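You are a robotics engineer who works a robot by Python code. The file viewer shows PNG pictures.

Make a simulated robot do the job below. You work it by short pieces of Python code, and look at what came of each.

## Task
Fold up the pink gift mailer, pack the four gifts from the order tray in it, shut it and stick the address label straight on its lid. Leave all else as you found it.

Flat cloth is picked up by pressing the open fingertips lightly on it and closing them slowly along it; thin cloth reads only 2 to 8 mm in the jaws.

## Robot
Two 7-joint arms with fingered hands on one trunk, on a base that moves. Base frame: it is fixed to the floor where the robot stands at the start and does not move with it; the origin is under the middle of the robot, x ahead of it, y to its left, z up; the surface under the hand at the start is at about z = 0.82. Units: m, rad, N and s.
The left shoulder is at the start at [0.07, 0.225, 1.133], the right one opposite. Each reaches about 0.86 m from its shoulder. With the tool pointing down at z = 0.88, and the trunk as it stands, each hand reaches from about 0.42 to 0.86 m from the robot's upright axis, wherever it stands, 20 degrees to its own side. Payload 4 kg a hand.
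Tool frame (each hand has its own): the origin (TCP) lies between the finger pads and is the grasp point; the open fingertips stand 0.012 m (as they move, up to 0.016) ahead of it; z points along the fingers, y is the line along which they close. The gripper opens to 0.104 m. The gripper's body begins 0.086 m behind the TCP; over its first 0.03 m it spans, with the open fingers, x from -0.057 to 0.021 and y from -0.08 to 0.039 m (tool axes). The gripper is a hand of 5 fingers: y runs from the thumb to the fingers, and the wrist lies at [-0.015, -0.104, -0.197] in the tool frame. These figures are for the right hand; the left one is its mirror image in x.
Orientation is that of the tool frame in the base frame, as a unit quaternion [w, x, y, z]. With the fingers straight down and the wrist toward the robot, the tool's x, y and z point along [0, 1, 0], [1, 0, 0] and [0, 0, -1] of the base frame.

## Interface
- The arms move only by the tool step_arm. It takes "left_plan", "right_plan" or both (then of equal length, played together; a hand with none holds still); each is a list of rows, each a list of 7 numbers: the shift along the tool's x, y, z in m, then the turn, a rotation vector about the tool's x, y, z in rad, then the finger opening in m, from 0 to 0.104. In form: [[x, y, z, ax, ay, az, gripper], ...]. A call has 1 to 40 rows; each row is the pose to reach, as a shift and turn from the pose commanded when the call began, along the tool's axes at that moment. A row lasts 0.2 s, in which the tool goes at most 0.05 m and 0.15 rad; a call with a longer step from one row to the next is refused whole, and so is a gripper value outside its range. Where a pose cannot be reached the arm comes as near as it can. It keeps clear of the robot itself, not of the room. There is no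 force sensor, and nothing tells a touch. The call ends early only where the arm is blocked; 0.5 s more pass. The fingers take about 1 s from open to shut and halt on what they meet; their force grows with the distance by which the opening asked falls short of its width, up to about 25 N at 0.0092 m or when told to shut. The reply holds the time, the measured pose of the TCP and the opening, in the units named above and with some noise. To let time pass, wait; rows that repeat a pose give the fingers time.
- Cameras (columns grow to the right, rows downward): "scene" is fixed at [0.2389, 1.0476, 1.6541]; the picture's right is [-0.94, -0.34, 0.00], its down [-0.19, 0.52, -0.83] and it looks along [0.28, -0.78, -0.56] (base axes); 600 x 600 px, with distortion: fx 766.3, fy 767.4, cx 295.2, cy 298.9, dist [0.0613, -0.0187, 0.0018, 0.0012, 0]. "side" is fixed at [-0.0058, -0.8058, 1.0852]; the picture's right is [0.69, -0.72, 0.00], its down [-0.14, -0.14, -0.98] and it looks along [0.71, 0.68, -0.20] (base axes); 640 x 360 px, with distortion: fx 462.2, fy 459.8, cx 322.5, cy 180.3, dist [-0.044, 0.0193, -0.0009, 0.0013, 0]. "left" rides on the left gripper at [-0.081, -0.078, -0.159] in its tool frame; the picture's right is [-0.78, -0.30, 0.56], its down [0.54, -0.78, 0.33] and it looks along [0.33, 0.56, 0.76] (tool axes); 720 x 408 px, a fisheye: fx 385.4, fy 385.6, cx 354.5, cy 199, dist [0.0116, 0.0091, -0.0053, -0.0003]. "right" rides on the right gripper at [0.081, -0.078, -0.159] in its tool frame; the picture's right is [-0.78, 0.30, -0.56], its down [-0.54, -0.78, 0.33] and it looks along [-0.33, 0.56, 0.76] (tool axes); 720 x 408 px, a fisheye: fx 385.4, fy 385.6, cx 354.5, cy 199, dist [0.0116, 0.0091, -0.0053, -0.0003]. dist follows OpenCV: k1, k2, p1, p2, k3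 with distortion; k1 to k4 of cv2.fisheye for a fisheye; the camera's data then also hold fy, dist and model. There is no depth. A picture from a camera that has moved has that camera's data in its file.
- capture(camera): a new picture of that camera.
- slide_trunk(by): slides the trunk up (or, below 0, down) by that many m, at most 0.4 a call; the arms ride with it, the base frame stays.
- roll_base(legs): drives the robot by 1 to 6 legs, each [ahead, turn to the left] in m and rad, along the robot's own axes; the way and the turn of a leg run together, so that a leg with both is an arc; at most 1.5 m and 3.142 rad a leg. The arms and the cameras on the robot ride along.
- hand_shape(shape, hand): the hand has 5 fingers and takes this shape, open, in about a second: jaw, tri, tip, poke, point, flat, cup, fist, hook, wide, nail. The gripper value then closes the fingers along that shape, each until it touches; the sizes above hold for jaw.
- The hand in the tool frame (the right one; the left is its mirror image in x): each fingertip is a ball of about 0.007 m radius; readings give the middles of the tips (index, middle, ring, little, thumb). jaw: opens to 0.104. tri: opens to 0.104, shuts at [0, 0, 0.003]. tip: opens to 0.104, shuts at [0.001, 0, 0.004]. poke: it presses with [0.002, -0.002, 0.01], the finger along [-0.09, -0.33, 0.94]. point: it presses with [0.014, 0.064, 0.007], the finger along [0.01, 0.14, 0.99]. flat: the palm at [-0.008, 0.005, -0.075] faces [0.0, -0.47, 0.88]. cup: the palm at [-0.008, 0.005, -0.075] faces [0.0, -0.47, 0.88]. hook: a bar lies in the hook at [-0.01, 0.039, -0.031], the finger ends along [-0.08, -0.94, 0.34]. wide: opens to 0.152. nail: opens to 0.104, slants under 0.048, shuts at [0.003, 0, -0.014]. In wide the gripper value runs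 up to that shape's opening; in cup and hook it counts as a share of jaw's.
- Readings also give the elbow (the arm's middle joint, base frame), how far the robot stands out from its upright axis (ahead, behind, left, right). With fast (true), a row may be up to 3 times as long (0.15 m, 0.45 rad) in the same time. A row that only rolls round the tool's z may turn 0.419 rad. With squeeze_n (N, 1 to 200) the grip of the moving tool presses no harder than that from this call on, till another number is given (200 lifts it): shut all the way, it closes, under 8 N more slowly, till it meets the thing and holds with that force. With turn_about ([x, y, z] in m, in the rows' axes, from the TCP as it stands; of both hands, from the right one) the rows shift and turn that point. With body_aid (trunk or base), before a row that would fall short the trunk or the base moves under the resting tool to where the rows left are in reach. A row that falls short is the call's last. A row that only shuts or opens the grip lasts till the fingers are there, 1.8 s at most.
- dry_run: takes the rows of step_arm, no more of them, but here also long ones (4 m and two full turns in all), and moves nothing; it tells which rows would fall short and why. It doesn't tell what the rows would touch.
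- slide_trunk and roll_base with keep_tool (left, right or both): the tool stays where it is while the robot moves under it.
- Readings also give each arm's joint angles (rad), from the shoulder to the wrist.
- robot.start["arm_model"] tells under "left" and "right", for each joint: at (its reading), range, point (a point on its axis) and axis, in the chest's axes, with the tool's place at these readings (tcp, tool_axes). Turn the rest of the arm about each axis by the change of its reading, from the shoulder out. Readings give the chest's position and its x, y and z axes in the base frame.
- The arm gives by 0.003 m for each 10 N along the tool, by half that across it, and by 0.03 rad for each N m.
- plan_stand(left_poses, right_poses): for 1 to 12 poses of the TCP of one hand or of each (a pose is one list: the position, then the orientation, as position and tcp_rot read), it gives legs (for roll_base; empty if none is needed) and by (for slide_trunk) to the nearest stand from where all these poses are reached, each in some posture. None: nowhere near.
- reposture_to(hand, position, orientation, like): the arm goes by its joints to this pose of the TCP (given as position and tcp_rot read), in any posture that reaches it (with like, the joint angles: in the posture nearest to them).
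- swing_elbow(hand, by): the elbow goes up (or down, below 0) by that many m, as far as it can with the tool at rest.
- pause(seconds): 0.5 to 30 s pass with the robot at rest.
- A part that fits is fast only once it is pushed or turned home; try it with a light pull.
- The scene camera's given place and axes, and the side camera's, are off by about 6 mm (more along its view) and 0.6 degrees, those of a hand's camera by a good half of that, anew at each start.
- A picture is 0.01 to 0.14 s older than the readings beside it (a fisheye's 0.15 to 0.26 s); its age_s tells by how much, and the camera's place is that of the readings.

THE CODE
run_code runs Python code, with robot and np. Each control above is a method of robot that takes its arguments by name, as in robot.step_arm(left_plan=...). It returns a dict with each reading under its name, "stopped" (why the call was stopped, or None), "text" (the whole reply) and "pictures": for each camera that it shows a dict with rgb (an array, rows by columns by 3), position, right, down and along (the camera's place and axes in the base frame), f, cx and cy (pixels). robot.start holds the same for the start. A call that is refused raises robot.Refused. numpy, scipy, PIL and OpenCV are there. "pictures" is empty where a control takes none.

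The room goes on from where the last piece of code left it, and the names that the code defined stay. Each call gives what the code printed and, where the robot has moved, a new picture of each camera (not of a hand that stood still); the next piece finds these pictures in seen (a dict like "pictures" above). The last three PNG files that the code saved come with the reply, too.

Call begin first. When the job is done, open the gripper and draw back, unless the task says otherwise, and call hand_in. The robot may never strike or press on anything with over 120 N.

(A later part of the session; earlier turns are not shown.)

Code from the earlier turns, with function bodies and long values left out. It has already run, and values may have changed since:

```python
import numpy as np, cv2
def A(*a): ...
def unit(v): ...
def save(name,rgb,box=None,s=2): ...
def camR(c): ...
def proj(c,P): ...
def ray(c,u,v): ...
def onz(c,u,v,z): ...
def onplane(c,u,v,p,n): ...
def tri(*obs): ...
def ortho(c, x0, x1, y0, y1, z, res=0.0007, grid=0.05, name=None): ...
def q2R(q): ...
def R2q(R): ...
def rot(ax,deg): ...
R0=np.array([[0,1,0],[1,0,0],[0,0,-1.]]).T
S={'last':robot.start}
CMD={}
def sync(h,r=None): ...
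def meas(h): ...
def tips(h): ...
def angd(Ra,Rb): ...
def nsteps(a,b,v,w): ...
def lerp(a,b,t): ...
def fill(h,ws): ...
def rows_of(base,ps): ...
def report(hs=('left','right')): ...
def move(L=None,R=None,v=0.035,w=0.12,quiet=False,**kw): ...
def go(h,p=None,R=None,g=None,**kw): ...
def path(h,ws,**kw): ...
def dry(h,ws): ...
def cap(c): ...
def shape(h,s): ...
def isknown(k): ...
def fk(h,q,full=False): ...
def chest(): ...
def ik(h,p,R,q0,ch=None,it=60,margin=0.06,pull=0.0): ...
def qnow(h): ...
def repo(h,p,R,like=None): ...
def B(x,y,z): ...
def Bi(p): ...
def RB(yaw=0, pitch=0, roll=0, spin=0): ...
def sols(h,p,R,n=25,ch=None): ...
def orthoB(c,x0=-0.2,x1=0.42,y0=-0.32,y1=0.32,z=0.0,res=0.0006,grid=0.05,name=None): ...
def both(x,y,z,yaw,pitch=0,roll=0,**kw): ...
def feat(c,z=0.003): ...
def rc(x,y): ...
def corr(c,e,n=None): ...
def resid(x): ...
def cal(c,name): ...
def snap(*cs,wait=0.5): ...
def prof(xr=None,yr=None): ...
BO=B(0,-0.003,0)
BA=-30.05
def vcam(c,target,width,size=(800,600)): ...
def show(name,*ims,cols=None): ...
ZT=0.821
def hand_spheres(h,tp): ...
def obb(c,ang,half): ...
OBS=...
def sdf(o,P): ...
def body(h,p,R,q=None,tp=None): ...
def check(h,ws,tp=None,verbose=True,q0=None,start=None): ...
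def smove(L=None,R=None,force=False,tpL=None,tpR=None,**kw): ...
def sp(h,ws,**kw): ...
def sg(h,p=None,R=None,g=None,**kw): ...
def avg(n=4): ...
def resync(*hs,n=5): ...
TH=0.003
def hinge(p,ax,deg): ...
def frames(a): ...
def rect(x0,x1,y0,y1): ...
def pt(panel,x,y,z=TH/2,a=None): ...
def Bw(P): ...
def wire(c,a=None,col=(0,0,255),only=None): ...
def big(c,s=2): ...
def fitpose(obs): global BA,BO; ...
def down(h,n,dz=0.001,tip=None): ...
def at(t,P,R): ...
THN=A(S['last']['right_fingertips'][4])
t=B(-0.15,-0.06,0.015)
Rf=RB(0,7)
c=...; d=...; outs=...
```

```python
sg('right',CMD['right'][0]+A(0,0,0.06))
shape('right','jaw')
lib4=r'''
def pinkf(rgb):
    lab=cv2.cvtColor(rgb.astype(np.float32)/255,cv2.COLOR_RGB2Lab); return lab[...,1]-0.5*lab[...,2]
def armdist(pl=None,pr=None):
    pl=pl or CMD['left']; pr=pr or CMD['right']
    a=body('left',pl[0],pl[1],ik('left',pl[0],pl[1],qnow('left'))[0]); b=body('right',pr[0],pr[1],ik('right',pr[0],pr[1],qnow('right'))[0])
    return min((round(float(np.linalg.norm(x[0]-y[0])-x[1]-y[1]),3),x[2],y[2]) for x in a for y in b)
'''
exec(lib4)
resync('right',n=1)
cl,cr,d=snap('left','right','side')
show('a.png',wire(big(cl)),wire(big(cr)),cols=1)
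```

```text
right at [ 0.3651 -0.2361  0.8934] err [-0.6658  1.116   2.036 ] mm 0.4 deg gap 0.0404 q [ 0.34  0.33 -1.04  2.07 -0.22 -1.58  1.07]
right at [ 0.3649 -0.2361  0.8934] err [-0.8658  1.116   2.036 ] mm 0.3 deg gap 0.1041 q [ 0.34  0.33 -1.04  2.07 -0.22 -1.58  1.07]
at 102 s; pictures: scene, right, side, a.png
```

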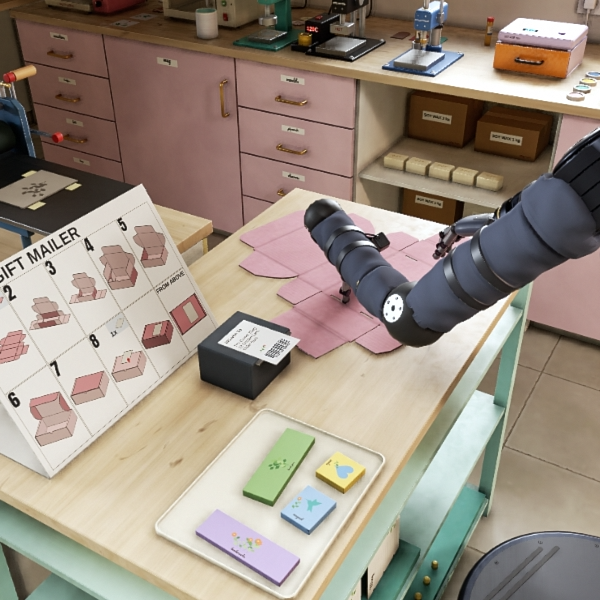

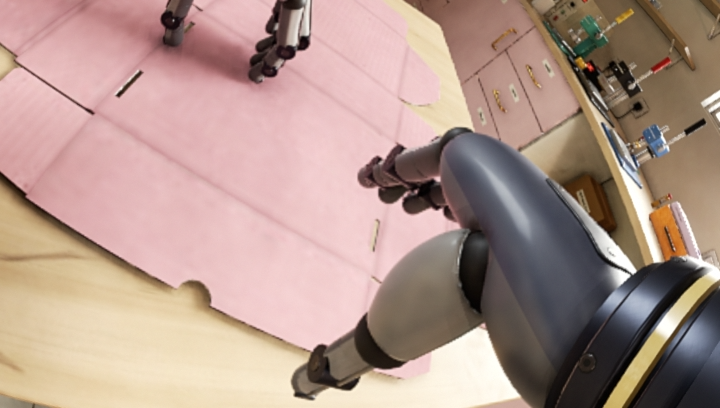

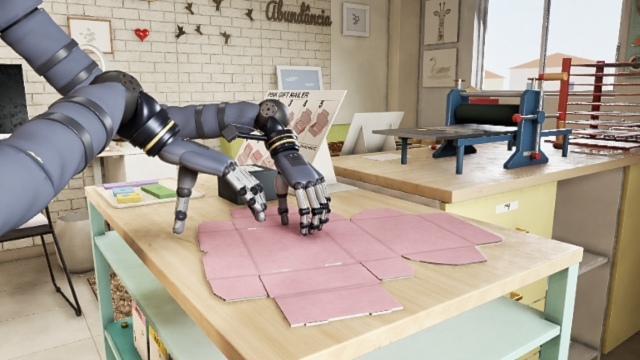

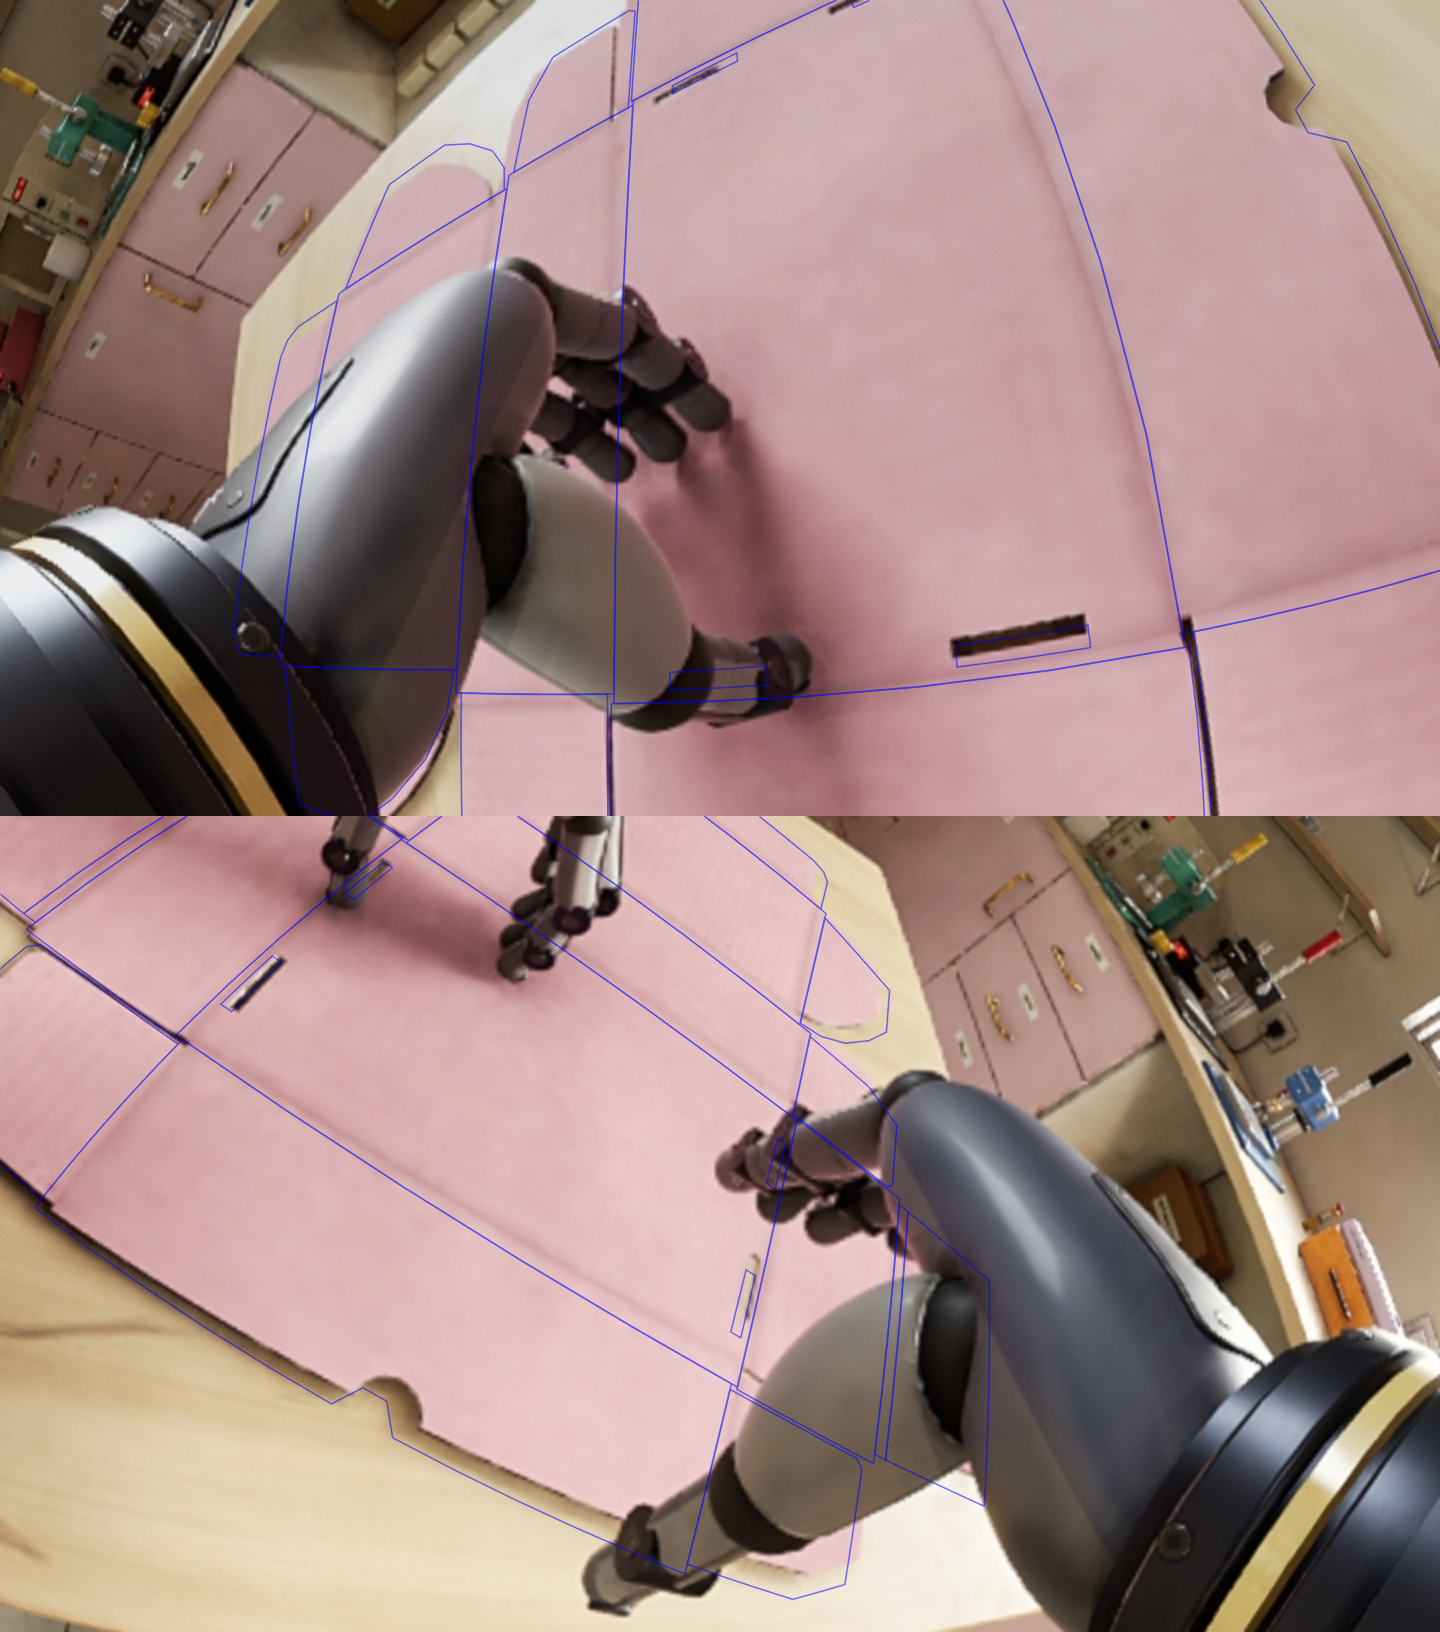

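```python
fitpose([(cl,509,318,(-0.0405,0.1114,TH)),(cl,343,42,(0.0405,-0.1114,TH)),(cr,129,84,(-0.0405,0.1114,TH)),(cr,375,236,(-0.0405,-0.1114,TH))])
go('left',CMD['left'][0]-A(0,0,0.002)); print(Bi(tips('left')))
THJ=A(0,-0.0592,0.0023)
Rf=RB(8,22); y=0.03
w=at(THJ,B(-0.163,y,0.011),Rf); print(armdist(pr=w),armdist(pr=at(THJ,B(-0.10,y,0.08),Rf)))
sp('right',[at(THJ,B(-0.163,y,0.06),Rf),w],v=0.02)
down('right',6)
```

```text
pose [ 0.4994 -0.2443  0.821 ] -27.885987696871958 res [-0.2  0.1 -0.2 -0.6 -0.5  0.2  0.2 -0.2]
left at [ 0.5599 -0.1923  0.8349] err [ 0.5547 -0.8055  3.9   ] mm 0.4 deg gap 0.06 q [ 0.61  0.27 -0.52  1.18  1.01 -1.24 -0.97]
[[0.0347 0.0371 0.01  ]
 [0.051  0.0426 0.0103]
 [0.0659 0.0461 0.0139]
 [0.0813 0.0502 0.0281]
 [0.0183 0.1111 0.0103]]
(0.068, 'cam', 'knuckle') (0.006, 'palm', 'tip0')
right at [ 0.4183 -0.1598  0.8554] err [-1.8789  0.1612 -0.9092] mm 0.3 deg gap 0.1041 q [ 0.34  0.21 -1.26  1.8  -0.56 -1.28  1.22]
cmd z 0.0343 err [-1.6  1.2 -0. ] tips z [54.3 52.8 57.5 73.4  9.7] gap 0.1041
cmd z 0.0333 err [-0.2 -0.4  0.4] tips z [53.7 52.  56.7 72.6  9.2] gap 0.1041
cmd z 0.0323 err [-0.5  0.4 -0.4] tips z [51.9 50.2 54.9 70.8  7.4] gap 0.1041
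cmd z 0.0313 err [-0.5  0.4  0.6] tips z [51.9 50.2 54.9 70.8  7.4] gap 0.1041
cmd z 0.0303 err [-2.1  0.2  0.1] tips z [50.4 48.7 53.4 69.3  5.7] gap 0.1041
cmd z 0.0293 err [-1.4  0.4  2.4] tips z [51.6 50.  54.7 70.7  7.2] gap 0.0992
at 110 s; pictures: scene, right, left, side
```

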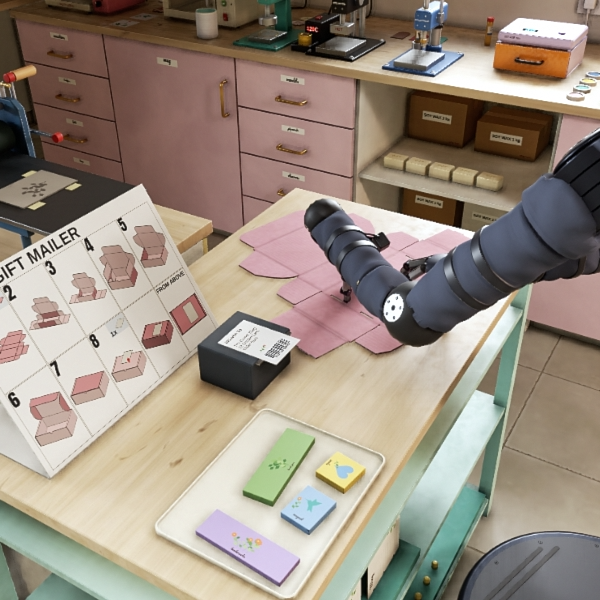

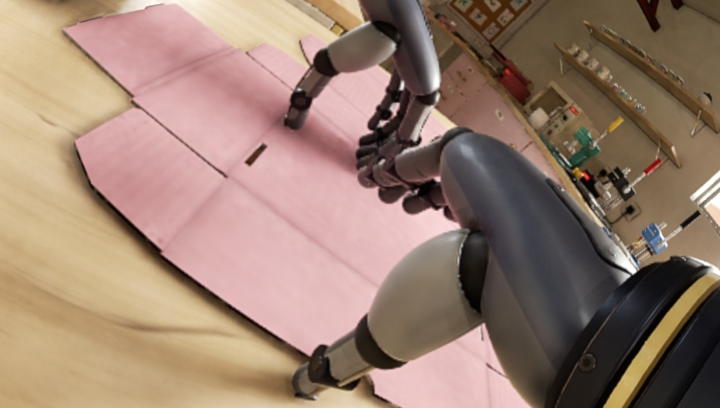

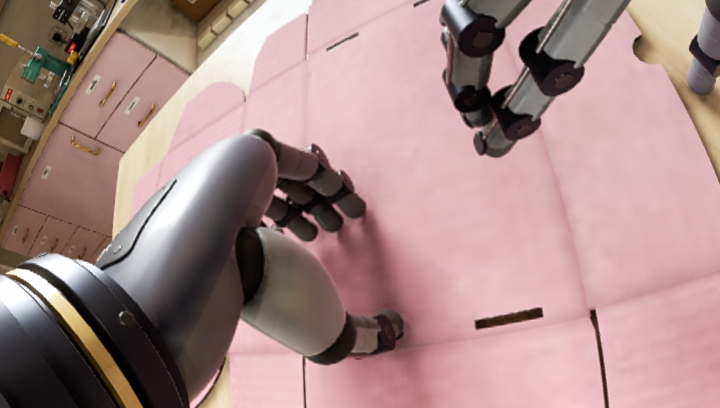

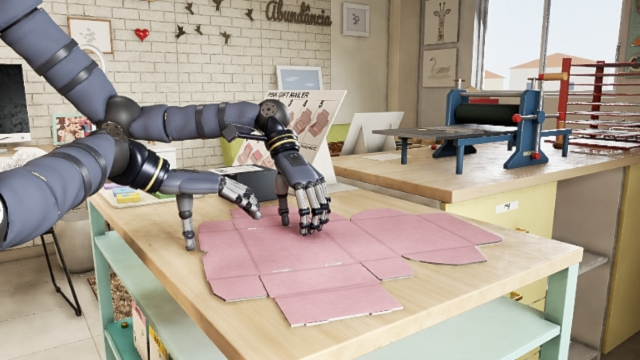

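```python
outs=[]; t=B(-0.15,y,0.015)
for x,z in ((-0.150,0.0055),(-0.149,0.012),(-0.146,0.022)):
    sp('right',[at(THJ,B(x,y,z),Rf)],v=0.002,force=True)
    c,d=snap('right','side'); print(Bi(tips('right'))[[0,4]]); outs+=[vcam(c,t,0.14,(640,480)),vcam(d,t,0.14,(640,480))]
show('a.png',*outs,cols=2)
```

```text
right at [ 0.4277 -0.1638  0.8518] err [-3.9694  2.2414  0.9908] mm 0.3 deg gap 0.0963 q [ 0.36  0.2  -1.24  1.77 -0.54 -1.25  1.22]
[[-0.0467  0.0517  0.0508]
 [-0.1516  0.0314  0.0082]]
right at [ 0.4315 -0.1664  0.8581] err [-1.0532  0.1092  0.7908] mm 0.1 deg gap 0.0991 q [ 0.36  0.2  -1.24  1.78 -0.53 -1.26  1.21]
[[-0.0422  0.0509  0.057 ]
 [-0.1494  0.03    0.0127]]
right at [ 0.4339 -0.168   0.8671] err [-1.3049 -0.0877 -0.2092] mm 0.1 deg gap 0.0992 q [ 0.37  0.2  -1.23  1.8  -0.52 -1.27  1.18]
[[-0.0395  0.0509  0.0659]
 [-0.1466  0.03    0.0216]]
at 117 s; pictures: scene, right, side, a.png
```

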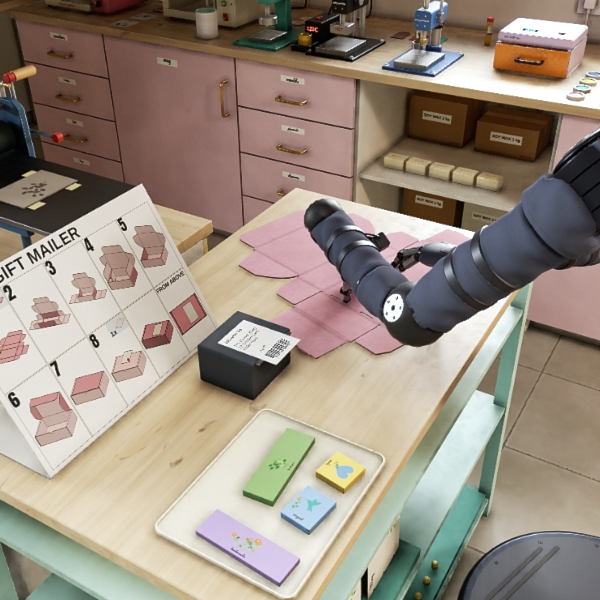

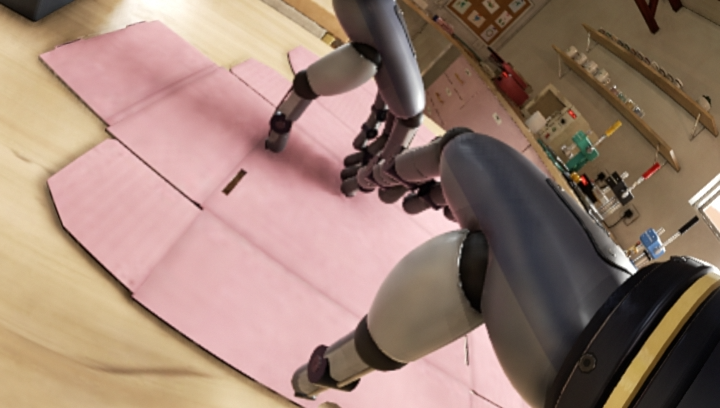

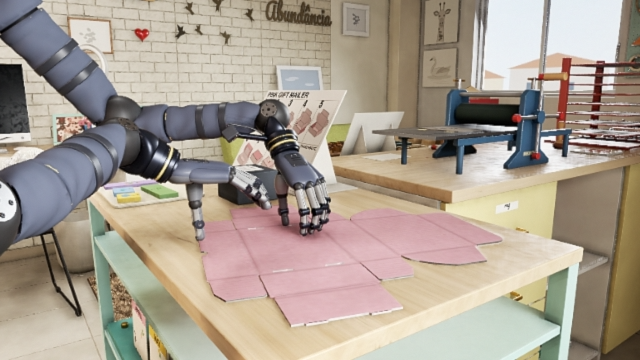

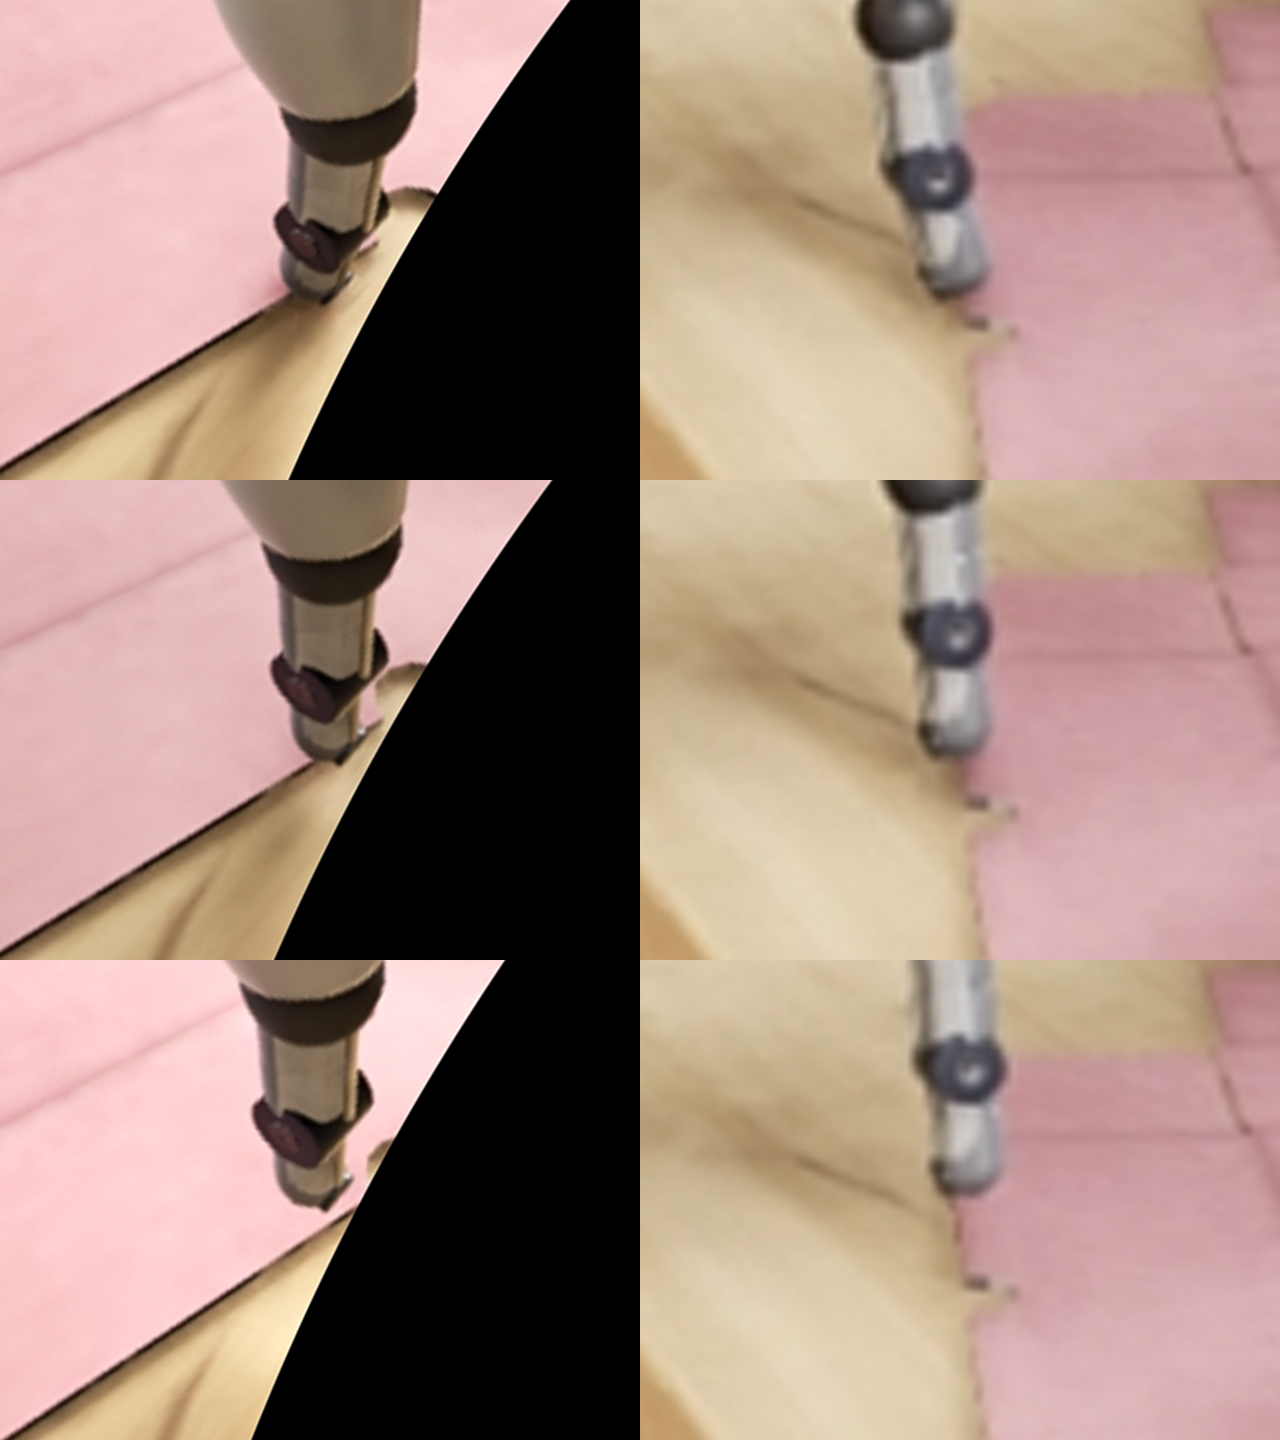

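```python
smove(L=[(CMD['left'][0]+A(0,0,0.08),),(B(-0.03,0.2,0.28),RB(-20,10),0.104)],R=[(CMD['right'][0]+A(0,0,0.06),),(B(-0.08,-0.2,0.28),RB(0,10))])
def RW(yaw=0,pitch=0,roll=0): return rot('z',yaw)@rot('y',-pitch)@rot('x',roll)@R0
ws=[(A(0.15,-0.55,1.08),RW(-80,10)),(A(-0.12,-0.55,1.08),RW(-160,10))]
check('right',ws); print(dry('right',ws))
```

```text
left at [ 0.5666 -0.0539  1.0995] err [ 0.1598 -0.37   -1.5   ] mm 0.4 deg gap 0.0972 q [ 0.5   0.53 -0.11  2.18  0.7  -1.67  0.18]
right at [ 0.3326 -0.3846  1.1011] err [-2.5607 -0.9037  0.1   ] mm 0.4 deg gap 0.0992 q [ 0.62  0.59 -0.5   2.4   0.43 -1.87  0.78]
right check: ikerr 0.0124 (first 0) jointmargin 0.02 qend [ 0.35  2.21 -0.9   2.42  1.37 -1.61  2.81] {} 
right hand would fall short: row 1, 2 (row 1: joint 4, 6 at its end (1 is at the shoulder); short by 0.106 m and 0.384 rad; another posture of the arm reaches the last pose; with body_aid the robot looks for a place from which the rows are in reach)
right fingertips at the last pose, as now bent (base frame): [[-0.175, -0.575, 1.088], [-0.181, -0.559, 1.087], [-0.186, -0.544, 1.091], [-0.186, -0.527, 1.109], [-0.067, -0.529, 1.068]]
at 120 s; pictures: scene, right, left, side
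```

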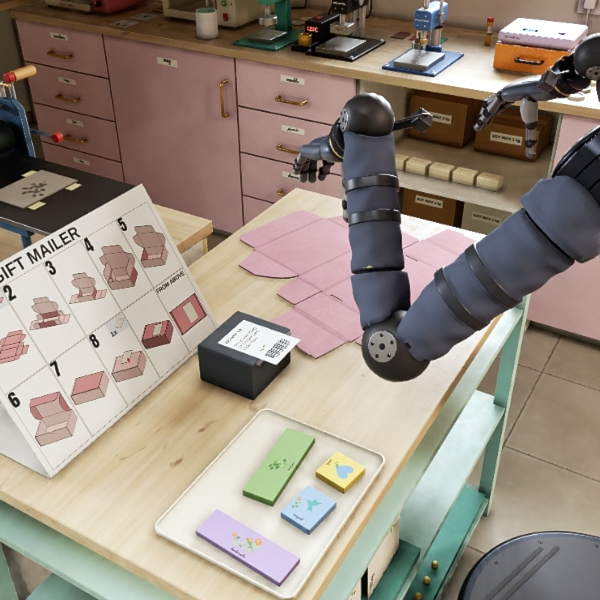

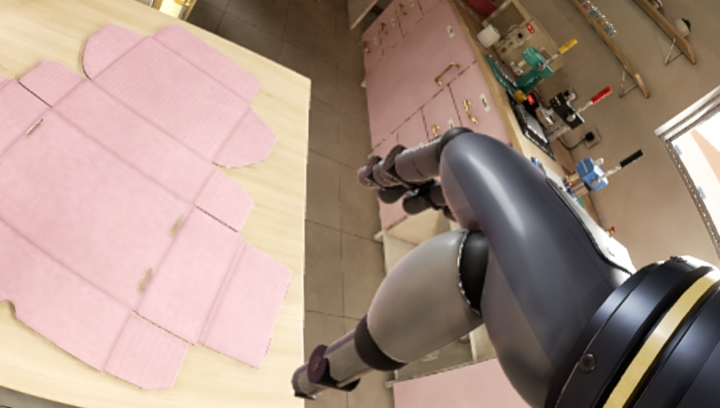

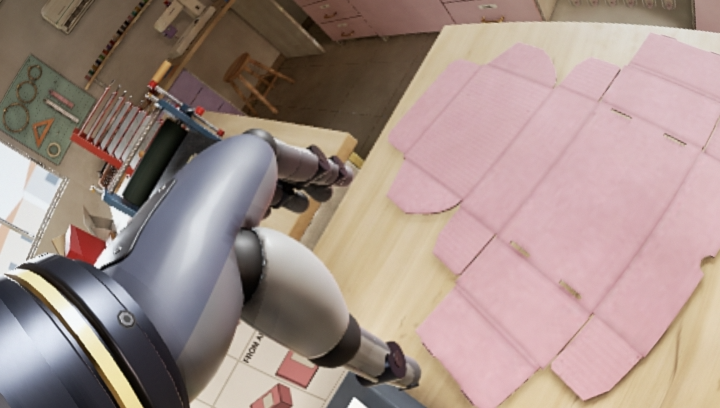

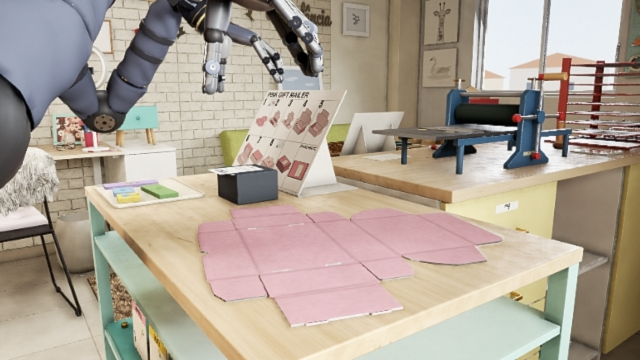

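```python
def roll(legs,**kw):
    r=robot.roll_base(legs=legs,**kw); S['last']=r
    if 'keep_tool' not in kw: sync('left'); sync('right')
    print(r['stopped'],r['robot x, y, heading'],{k:x for k,x in r.items() if not isknown(k)})
def trunk(by,**kw):
    r=robot.slide_trunk(by=by,**kw); S['last']=r
    if 'keep_tool' not in kw: sync('left'); sync('right')
    print(r['stopped'],r['chest position'],{k:x for k,x in r.items() if not isknown(k)})
cl,cr=cal(seen['left'],'left'),cal(seen['right'],'right')
fitpose([(cl,569,288.5,(-0.0405,0.1114,TH)),(cl,519,248,(0.0405,0.1114,TH)),(cl,621,113,(0.0405,-0.1114,TH)),(cl,675,139,(-0.0405,-0.1114,TH)),(cr,144,279,(-0.0405,-0.1114,TH)),(cr,34,127,(0.0405,0.1114,TH))])
outs=[]
for a in (-0.8,-0.8):
    roll([[0,a]]); outs+=snap('right')
    if a==-0.8 and len(outs)==1: break
show('a.png',*outs)
```

```text
pose [ 0.5007 -0.2458  0.821 ] -28.063939553658127 res [ 0.9  0.1  0.6 -0.2 -0.1  0.8 -0.5  0.6  0.  -0.1  0.9 -0.9]
None [-0.0013, -0.0004, -1.301] {}
at 126 s; pictures: scene, right, left, side, a.png
```

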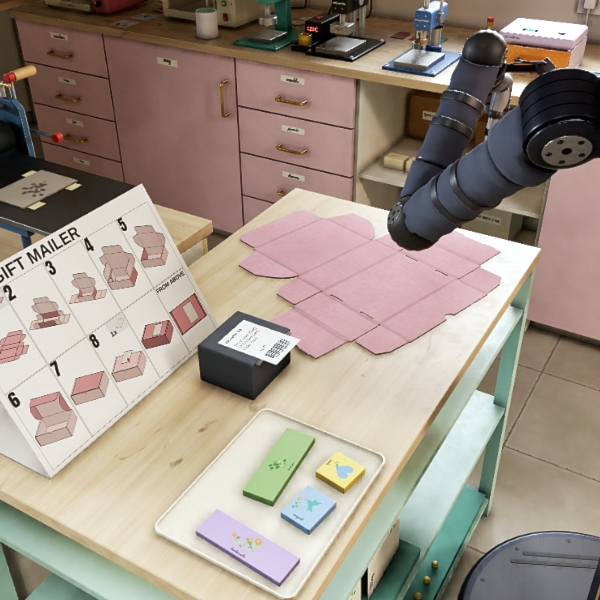

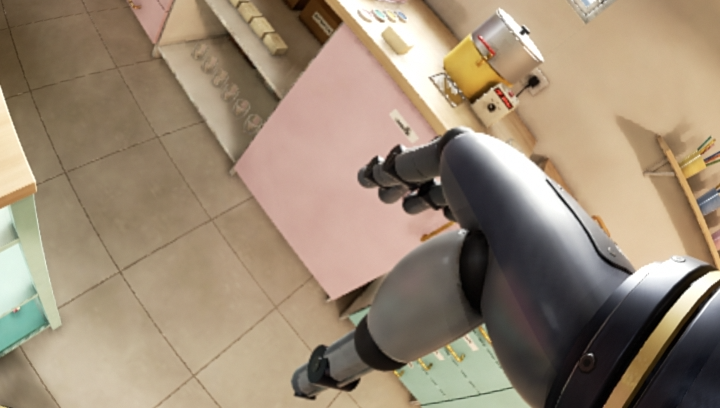

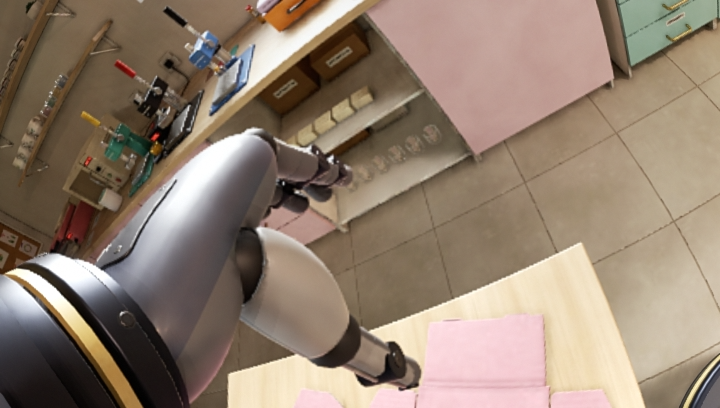

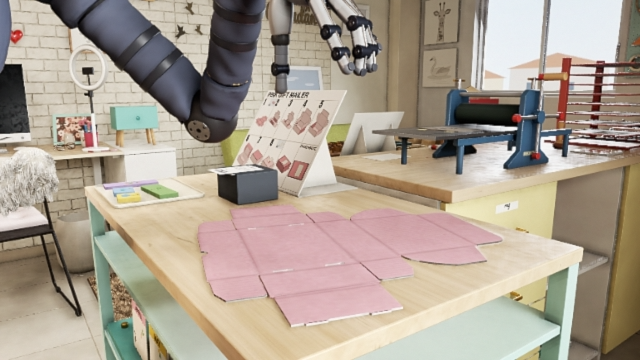

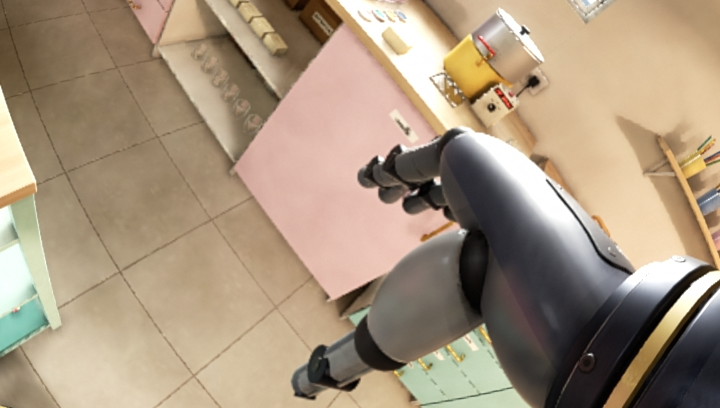

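```python
roll([[0,-0.75]]); a,b=snap('left','right')
ortho(a,-1.2,0.4,-1.2,0.6,0.0,0.002,0.2,name='a.png')
```

```text
None [0.0016, 0.0024, -2.052] {}
at 132 s; pictures: scene, right, left, side, a.png
```

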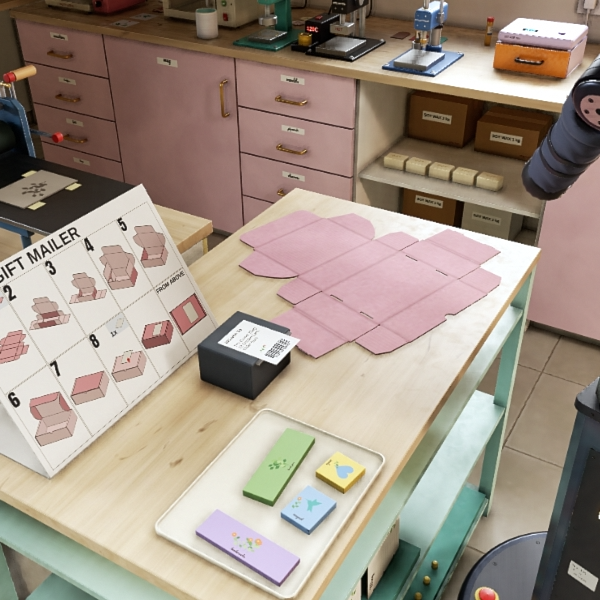

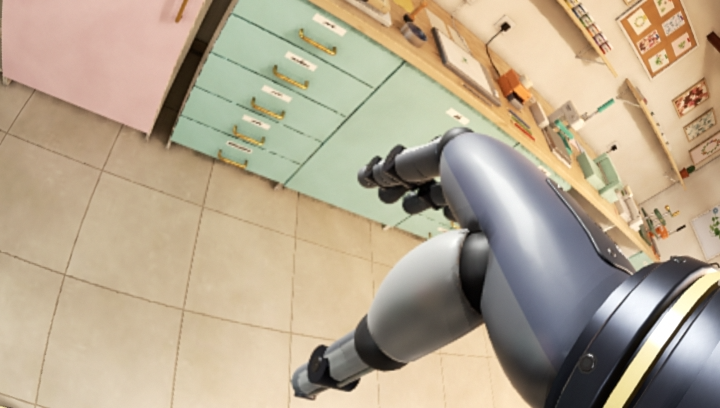

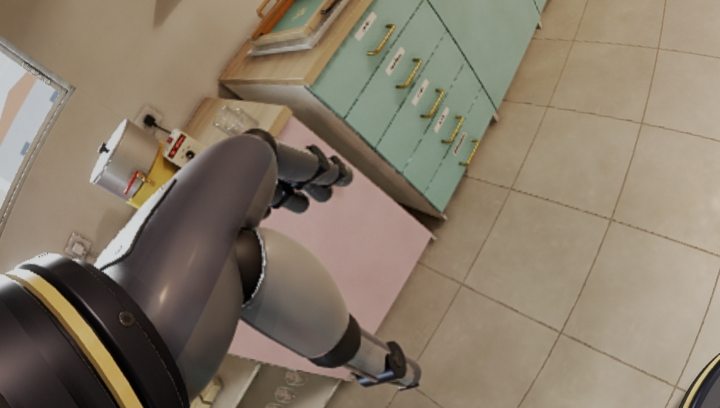

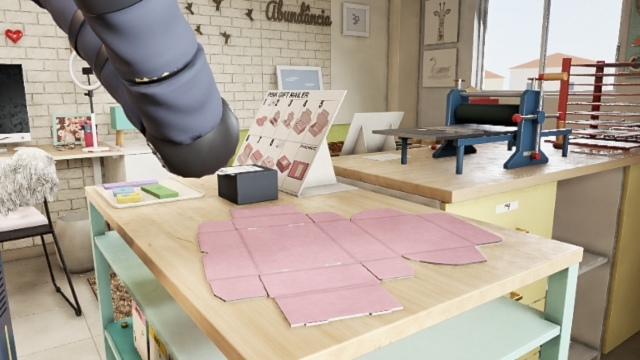

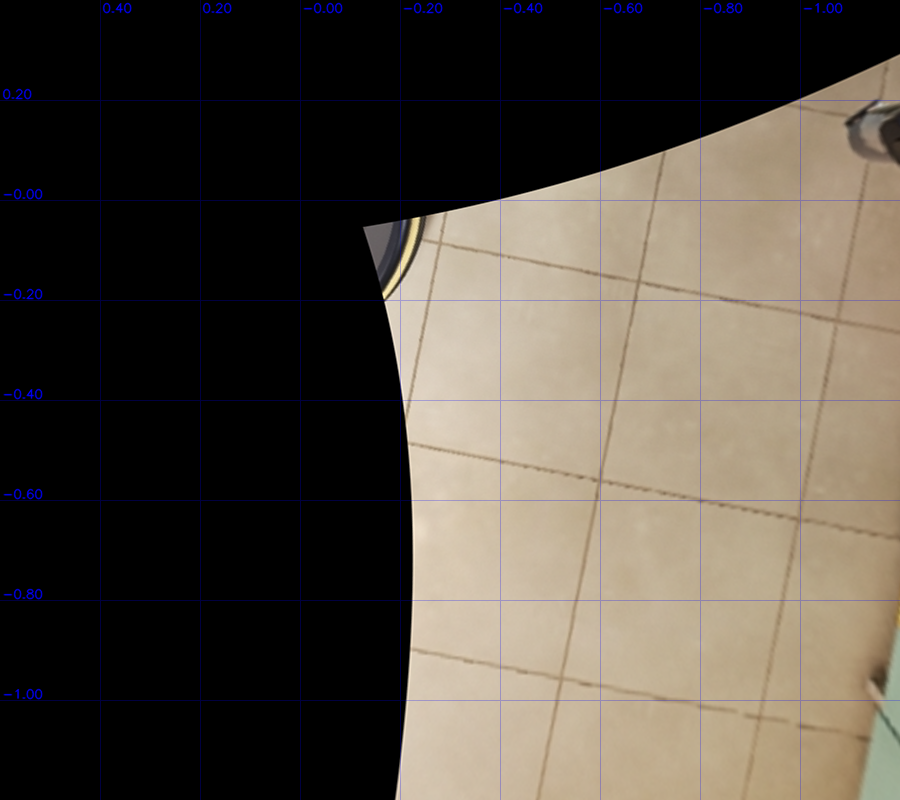

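```python
roll([[0.13,0],[0,2.052-0.185],[-0.09,0]])
TA=-10.6
def U(u,v,z=0): return rot('z',TA)@A(u,v,0)+A(0,0,ZT+z)
def Ui(p): return np.asarray(p)@rot('z',TA)-A(0,0,ZT)
def RU(yaw=0,pitch=0,roll=0): return RW(TA+yaw,pitch,roll)
print(Ui(BO),Ui(chest()[0]))
smove(L=[(U(0.45,0.08,0.2),RU(-30,0))],R=[(U(0.45,-0.33,0.2),RU(30,0))])
a,b=snap('left','right')
def orthoU(c,u0=0.15,u1=0.95,v0=-0.55,v1=0.3,z=0.0,res=0.0008,grid=0.05,name=None):
    c2=dict(c); Rz=rot('z',TA); c2['position']=Ui(c['position'])
    for k in ('right','down','along'): c2[k]=c[k]@Rz
    return ortho(c2,u0,u1,v0,v1,z,res,grid,name)
a2=dict(a,rgb=wire(a)); b2=dict(b,rgb=wire(b))
show('a.png',orthoU(a2,res=0.001),orthoU(b2,res=0.001))
```

```text
None [-0.1467, -0.0995, -0.195] {}
[ 0.5374 -0.1495  0.    ] [-0.1256 -0.1259  0.4604]
left at [ 0.4567 -0.0037  1.0213] err [-0.337   0.4433  0.3   ] mm 0.1 deg gap 0.0972 q [ 0.59  0.48 -0.27  1.8   0.75 -1.56 -0.07]
right at [ 0.3788 -0.4079  1.021 ] err [-2.817  -0.7532  0.    ] mm 0.2 deg gap 0.0992 q [ 0.69  0.63 -0.5   1.79  0.88 -1.42  0.07]
at 144 s; pictures: scene, right, left, side, a.png
```

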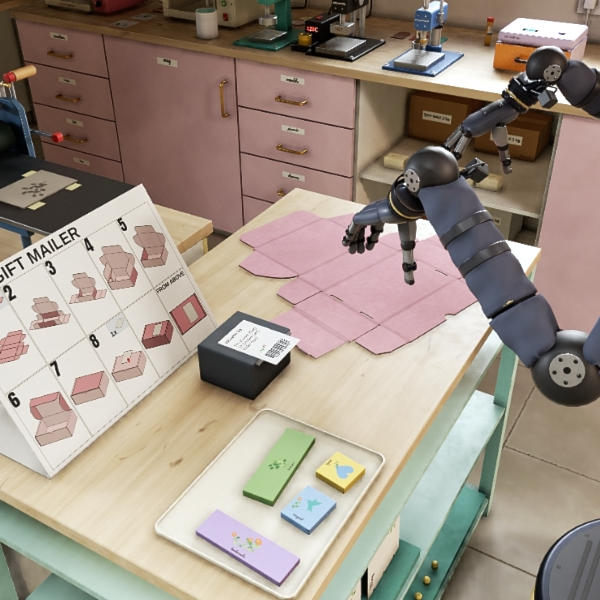

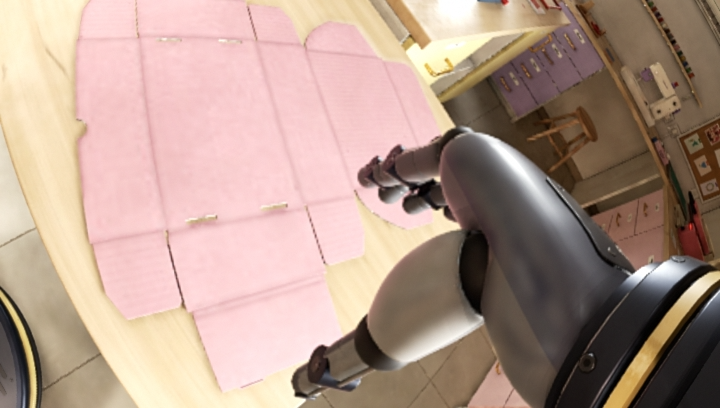

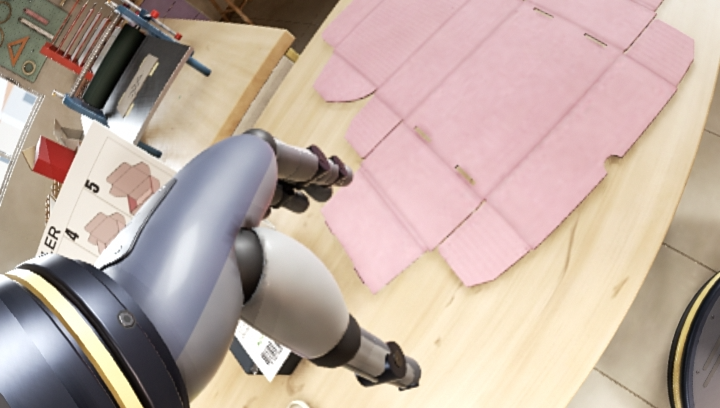

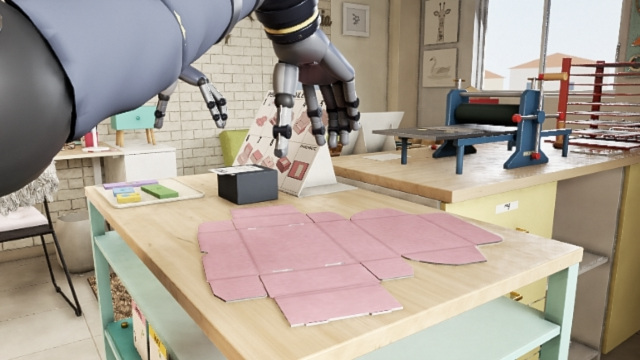

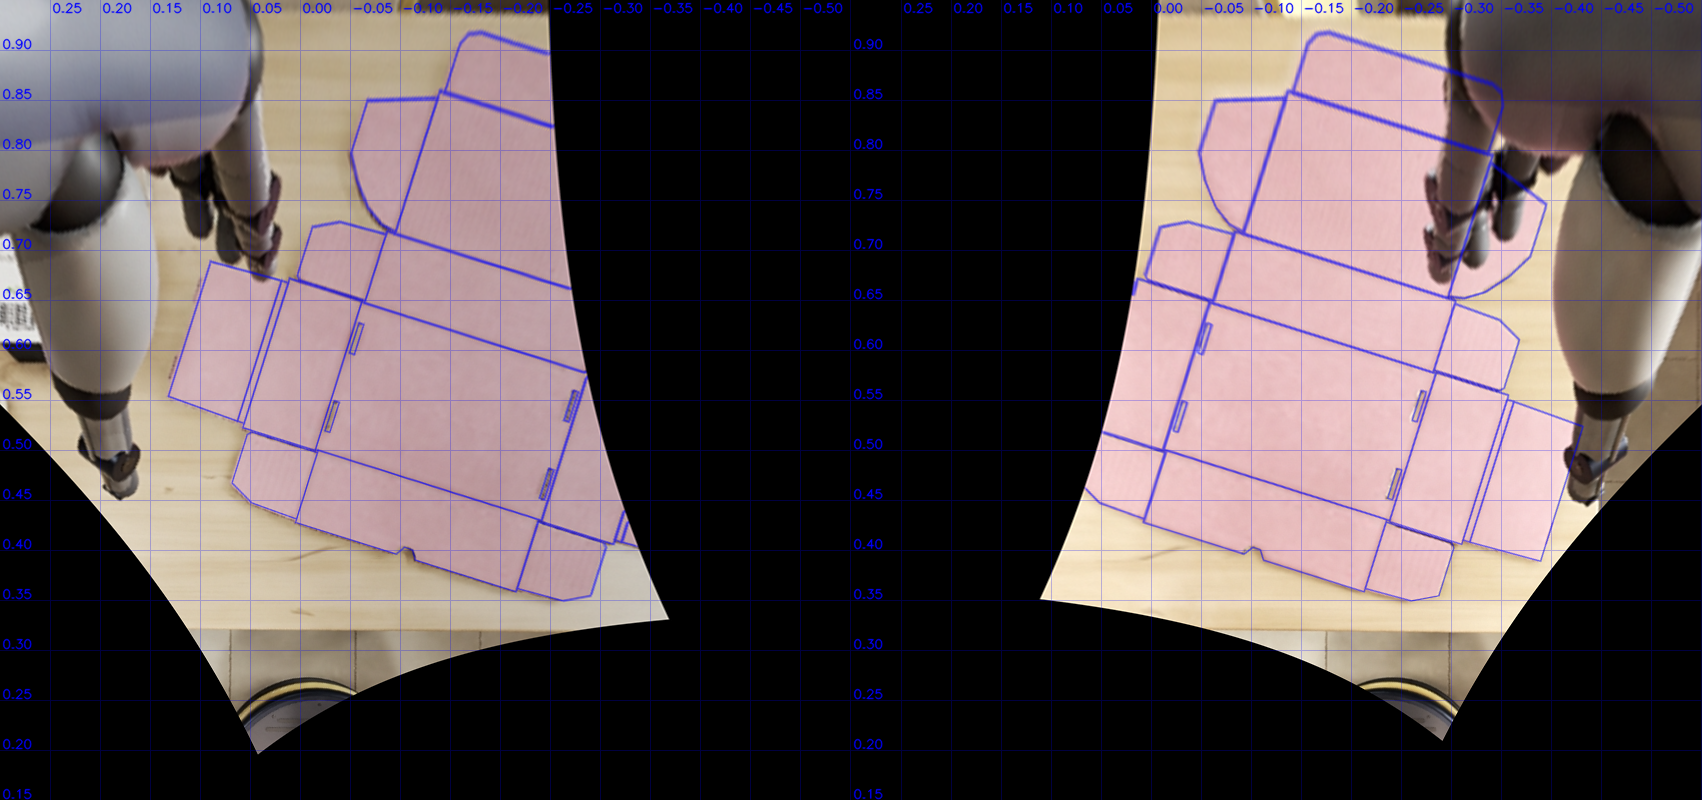

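```python
OBS['table']=(U(0.625,0.072,-0.2),rot('z',TA),A(0.306,0.519,0.2))
smove(L=[(B(0.025,0.115,0.05),RB(-25,0),0.06)],R=[(B(0.025,-0.115,0.05),RB(40,0),0.06)])
resync('left','right',n=1)
smove(L=[(B(0.025,0.115,0.0115),)],R=[(B(0.025,-0.115,0.0115),)],v=0.01)
print(Bi(tips('left')),Bi(tips('right')))
def dragto(O,Ang,hs=('left','right'),n=6,v=0.012):
    global BO,BA
    W={h:[] for h in hs}
    for i in range(1,n+1):
        t=i/n; Rz=rot('z',(Ang-BA)*t); o=BO+(O-BO)*t
        for h in hs: W[h].append((o+Rz@(CMD[h][0]-BO),Rz@CMD[h][1]))
    smove(L=W.get('left'),R=W.get('right'),v=v,w=0.04); BO=O; BA=Ang
dragto(U(0.47,-0.145),TA)
a,b=snap('left','right'); show('a.png',wire(a),wire(b))
```

```text
left at [ 0.5744 -0.1541  0.8717] err [-2.4884  1.9959  0.7   ] mm 0.2 deg gap 0.0593 q [ 0.96  0.04 -0.47  0.6   0.76 -0.96 -0.63]
right at [ 0.4671 -0.36    0.871 ] err [-1.5833 -0.9468  0.    ] mm 0.0 deg gap 0.0532 q [ 0.68  0.33 -0.65  1.27  0.58 -1.04  0.08]
left at [ 0.5749 -0.1543  0.8713] err [-1.9884  1.7959  0.3   ] mm 0.2 deg gap 0.0599 q [ 0.96  0.04 -0.47  0.6   0.76 -0.96 -0.63]
right at [ 0.4666 -0.36    0.8704] err [-2.0833 -0.9468 -0.6   ] mm 0.0 deg gap 0.0598 q [ 0.68  0.33 -0.65  1.27  0.58 -1.04  0.08]
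left at [ 0.5782 -0.1577  0.834 ] err [ 1.3116 -1.6041  1.5   ] mm 0.3 deg gap 0.0593 q [ 1.06 -0.05 -0.42  0.24  0.84 -0.78 -0.84]
right at [ 0.4696 -0.3575  0.8344] err [0.9167 1.5532 1.9   ] mm 0.2 deg gap 0.0597 q [ 0.67  0.29 -0.66  1.16  0.57 -0.95  0.04]
[[ 0.0582  0.0935  0.0094]
 [ 0.0648  0.108   0.0092]
 [ 0.0724  0.1228  0.0129]
 [ 0.0807  0.1372  0.025 ]
 [-0.007   0.1302  0.0099]] [[ 0.0504 -0.085   0.0094]
 [ 0.0602 -0.0986  0.0091]
 [ 0.0712 -0.1098  0.0132]
 [ 0.0818 -0.1202  0.026 ]
 [-0.0046 -0.1375  0.01  ]]
left at [ 0.4831 -0.1225  0.8341] err [ 2.0655 -1.956   1.6   ] mm 0.4 deg gap 0.0607 q [ 0.54  0.22 -0.55  1.31  0.42 -1.04  0.03]
right at [ 0.4396 -0.3468  0.8341] err [ 0.8744 -0.1809  1.6   ] mm 0.3 deg gap 0.0592 q [ 0.65  0.37 -0.7   1.23  0.83 -0.96 -0.3 ]
at 153 s; pictures: scene, right, left, side, a.png
```

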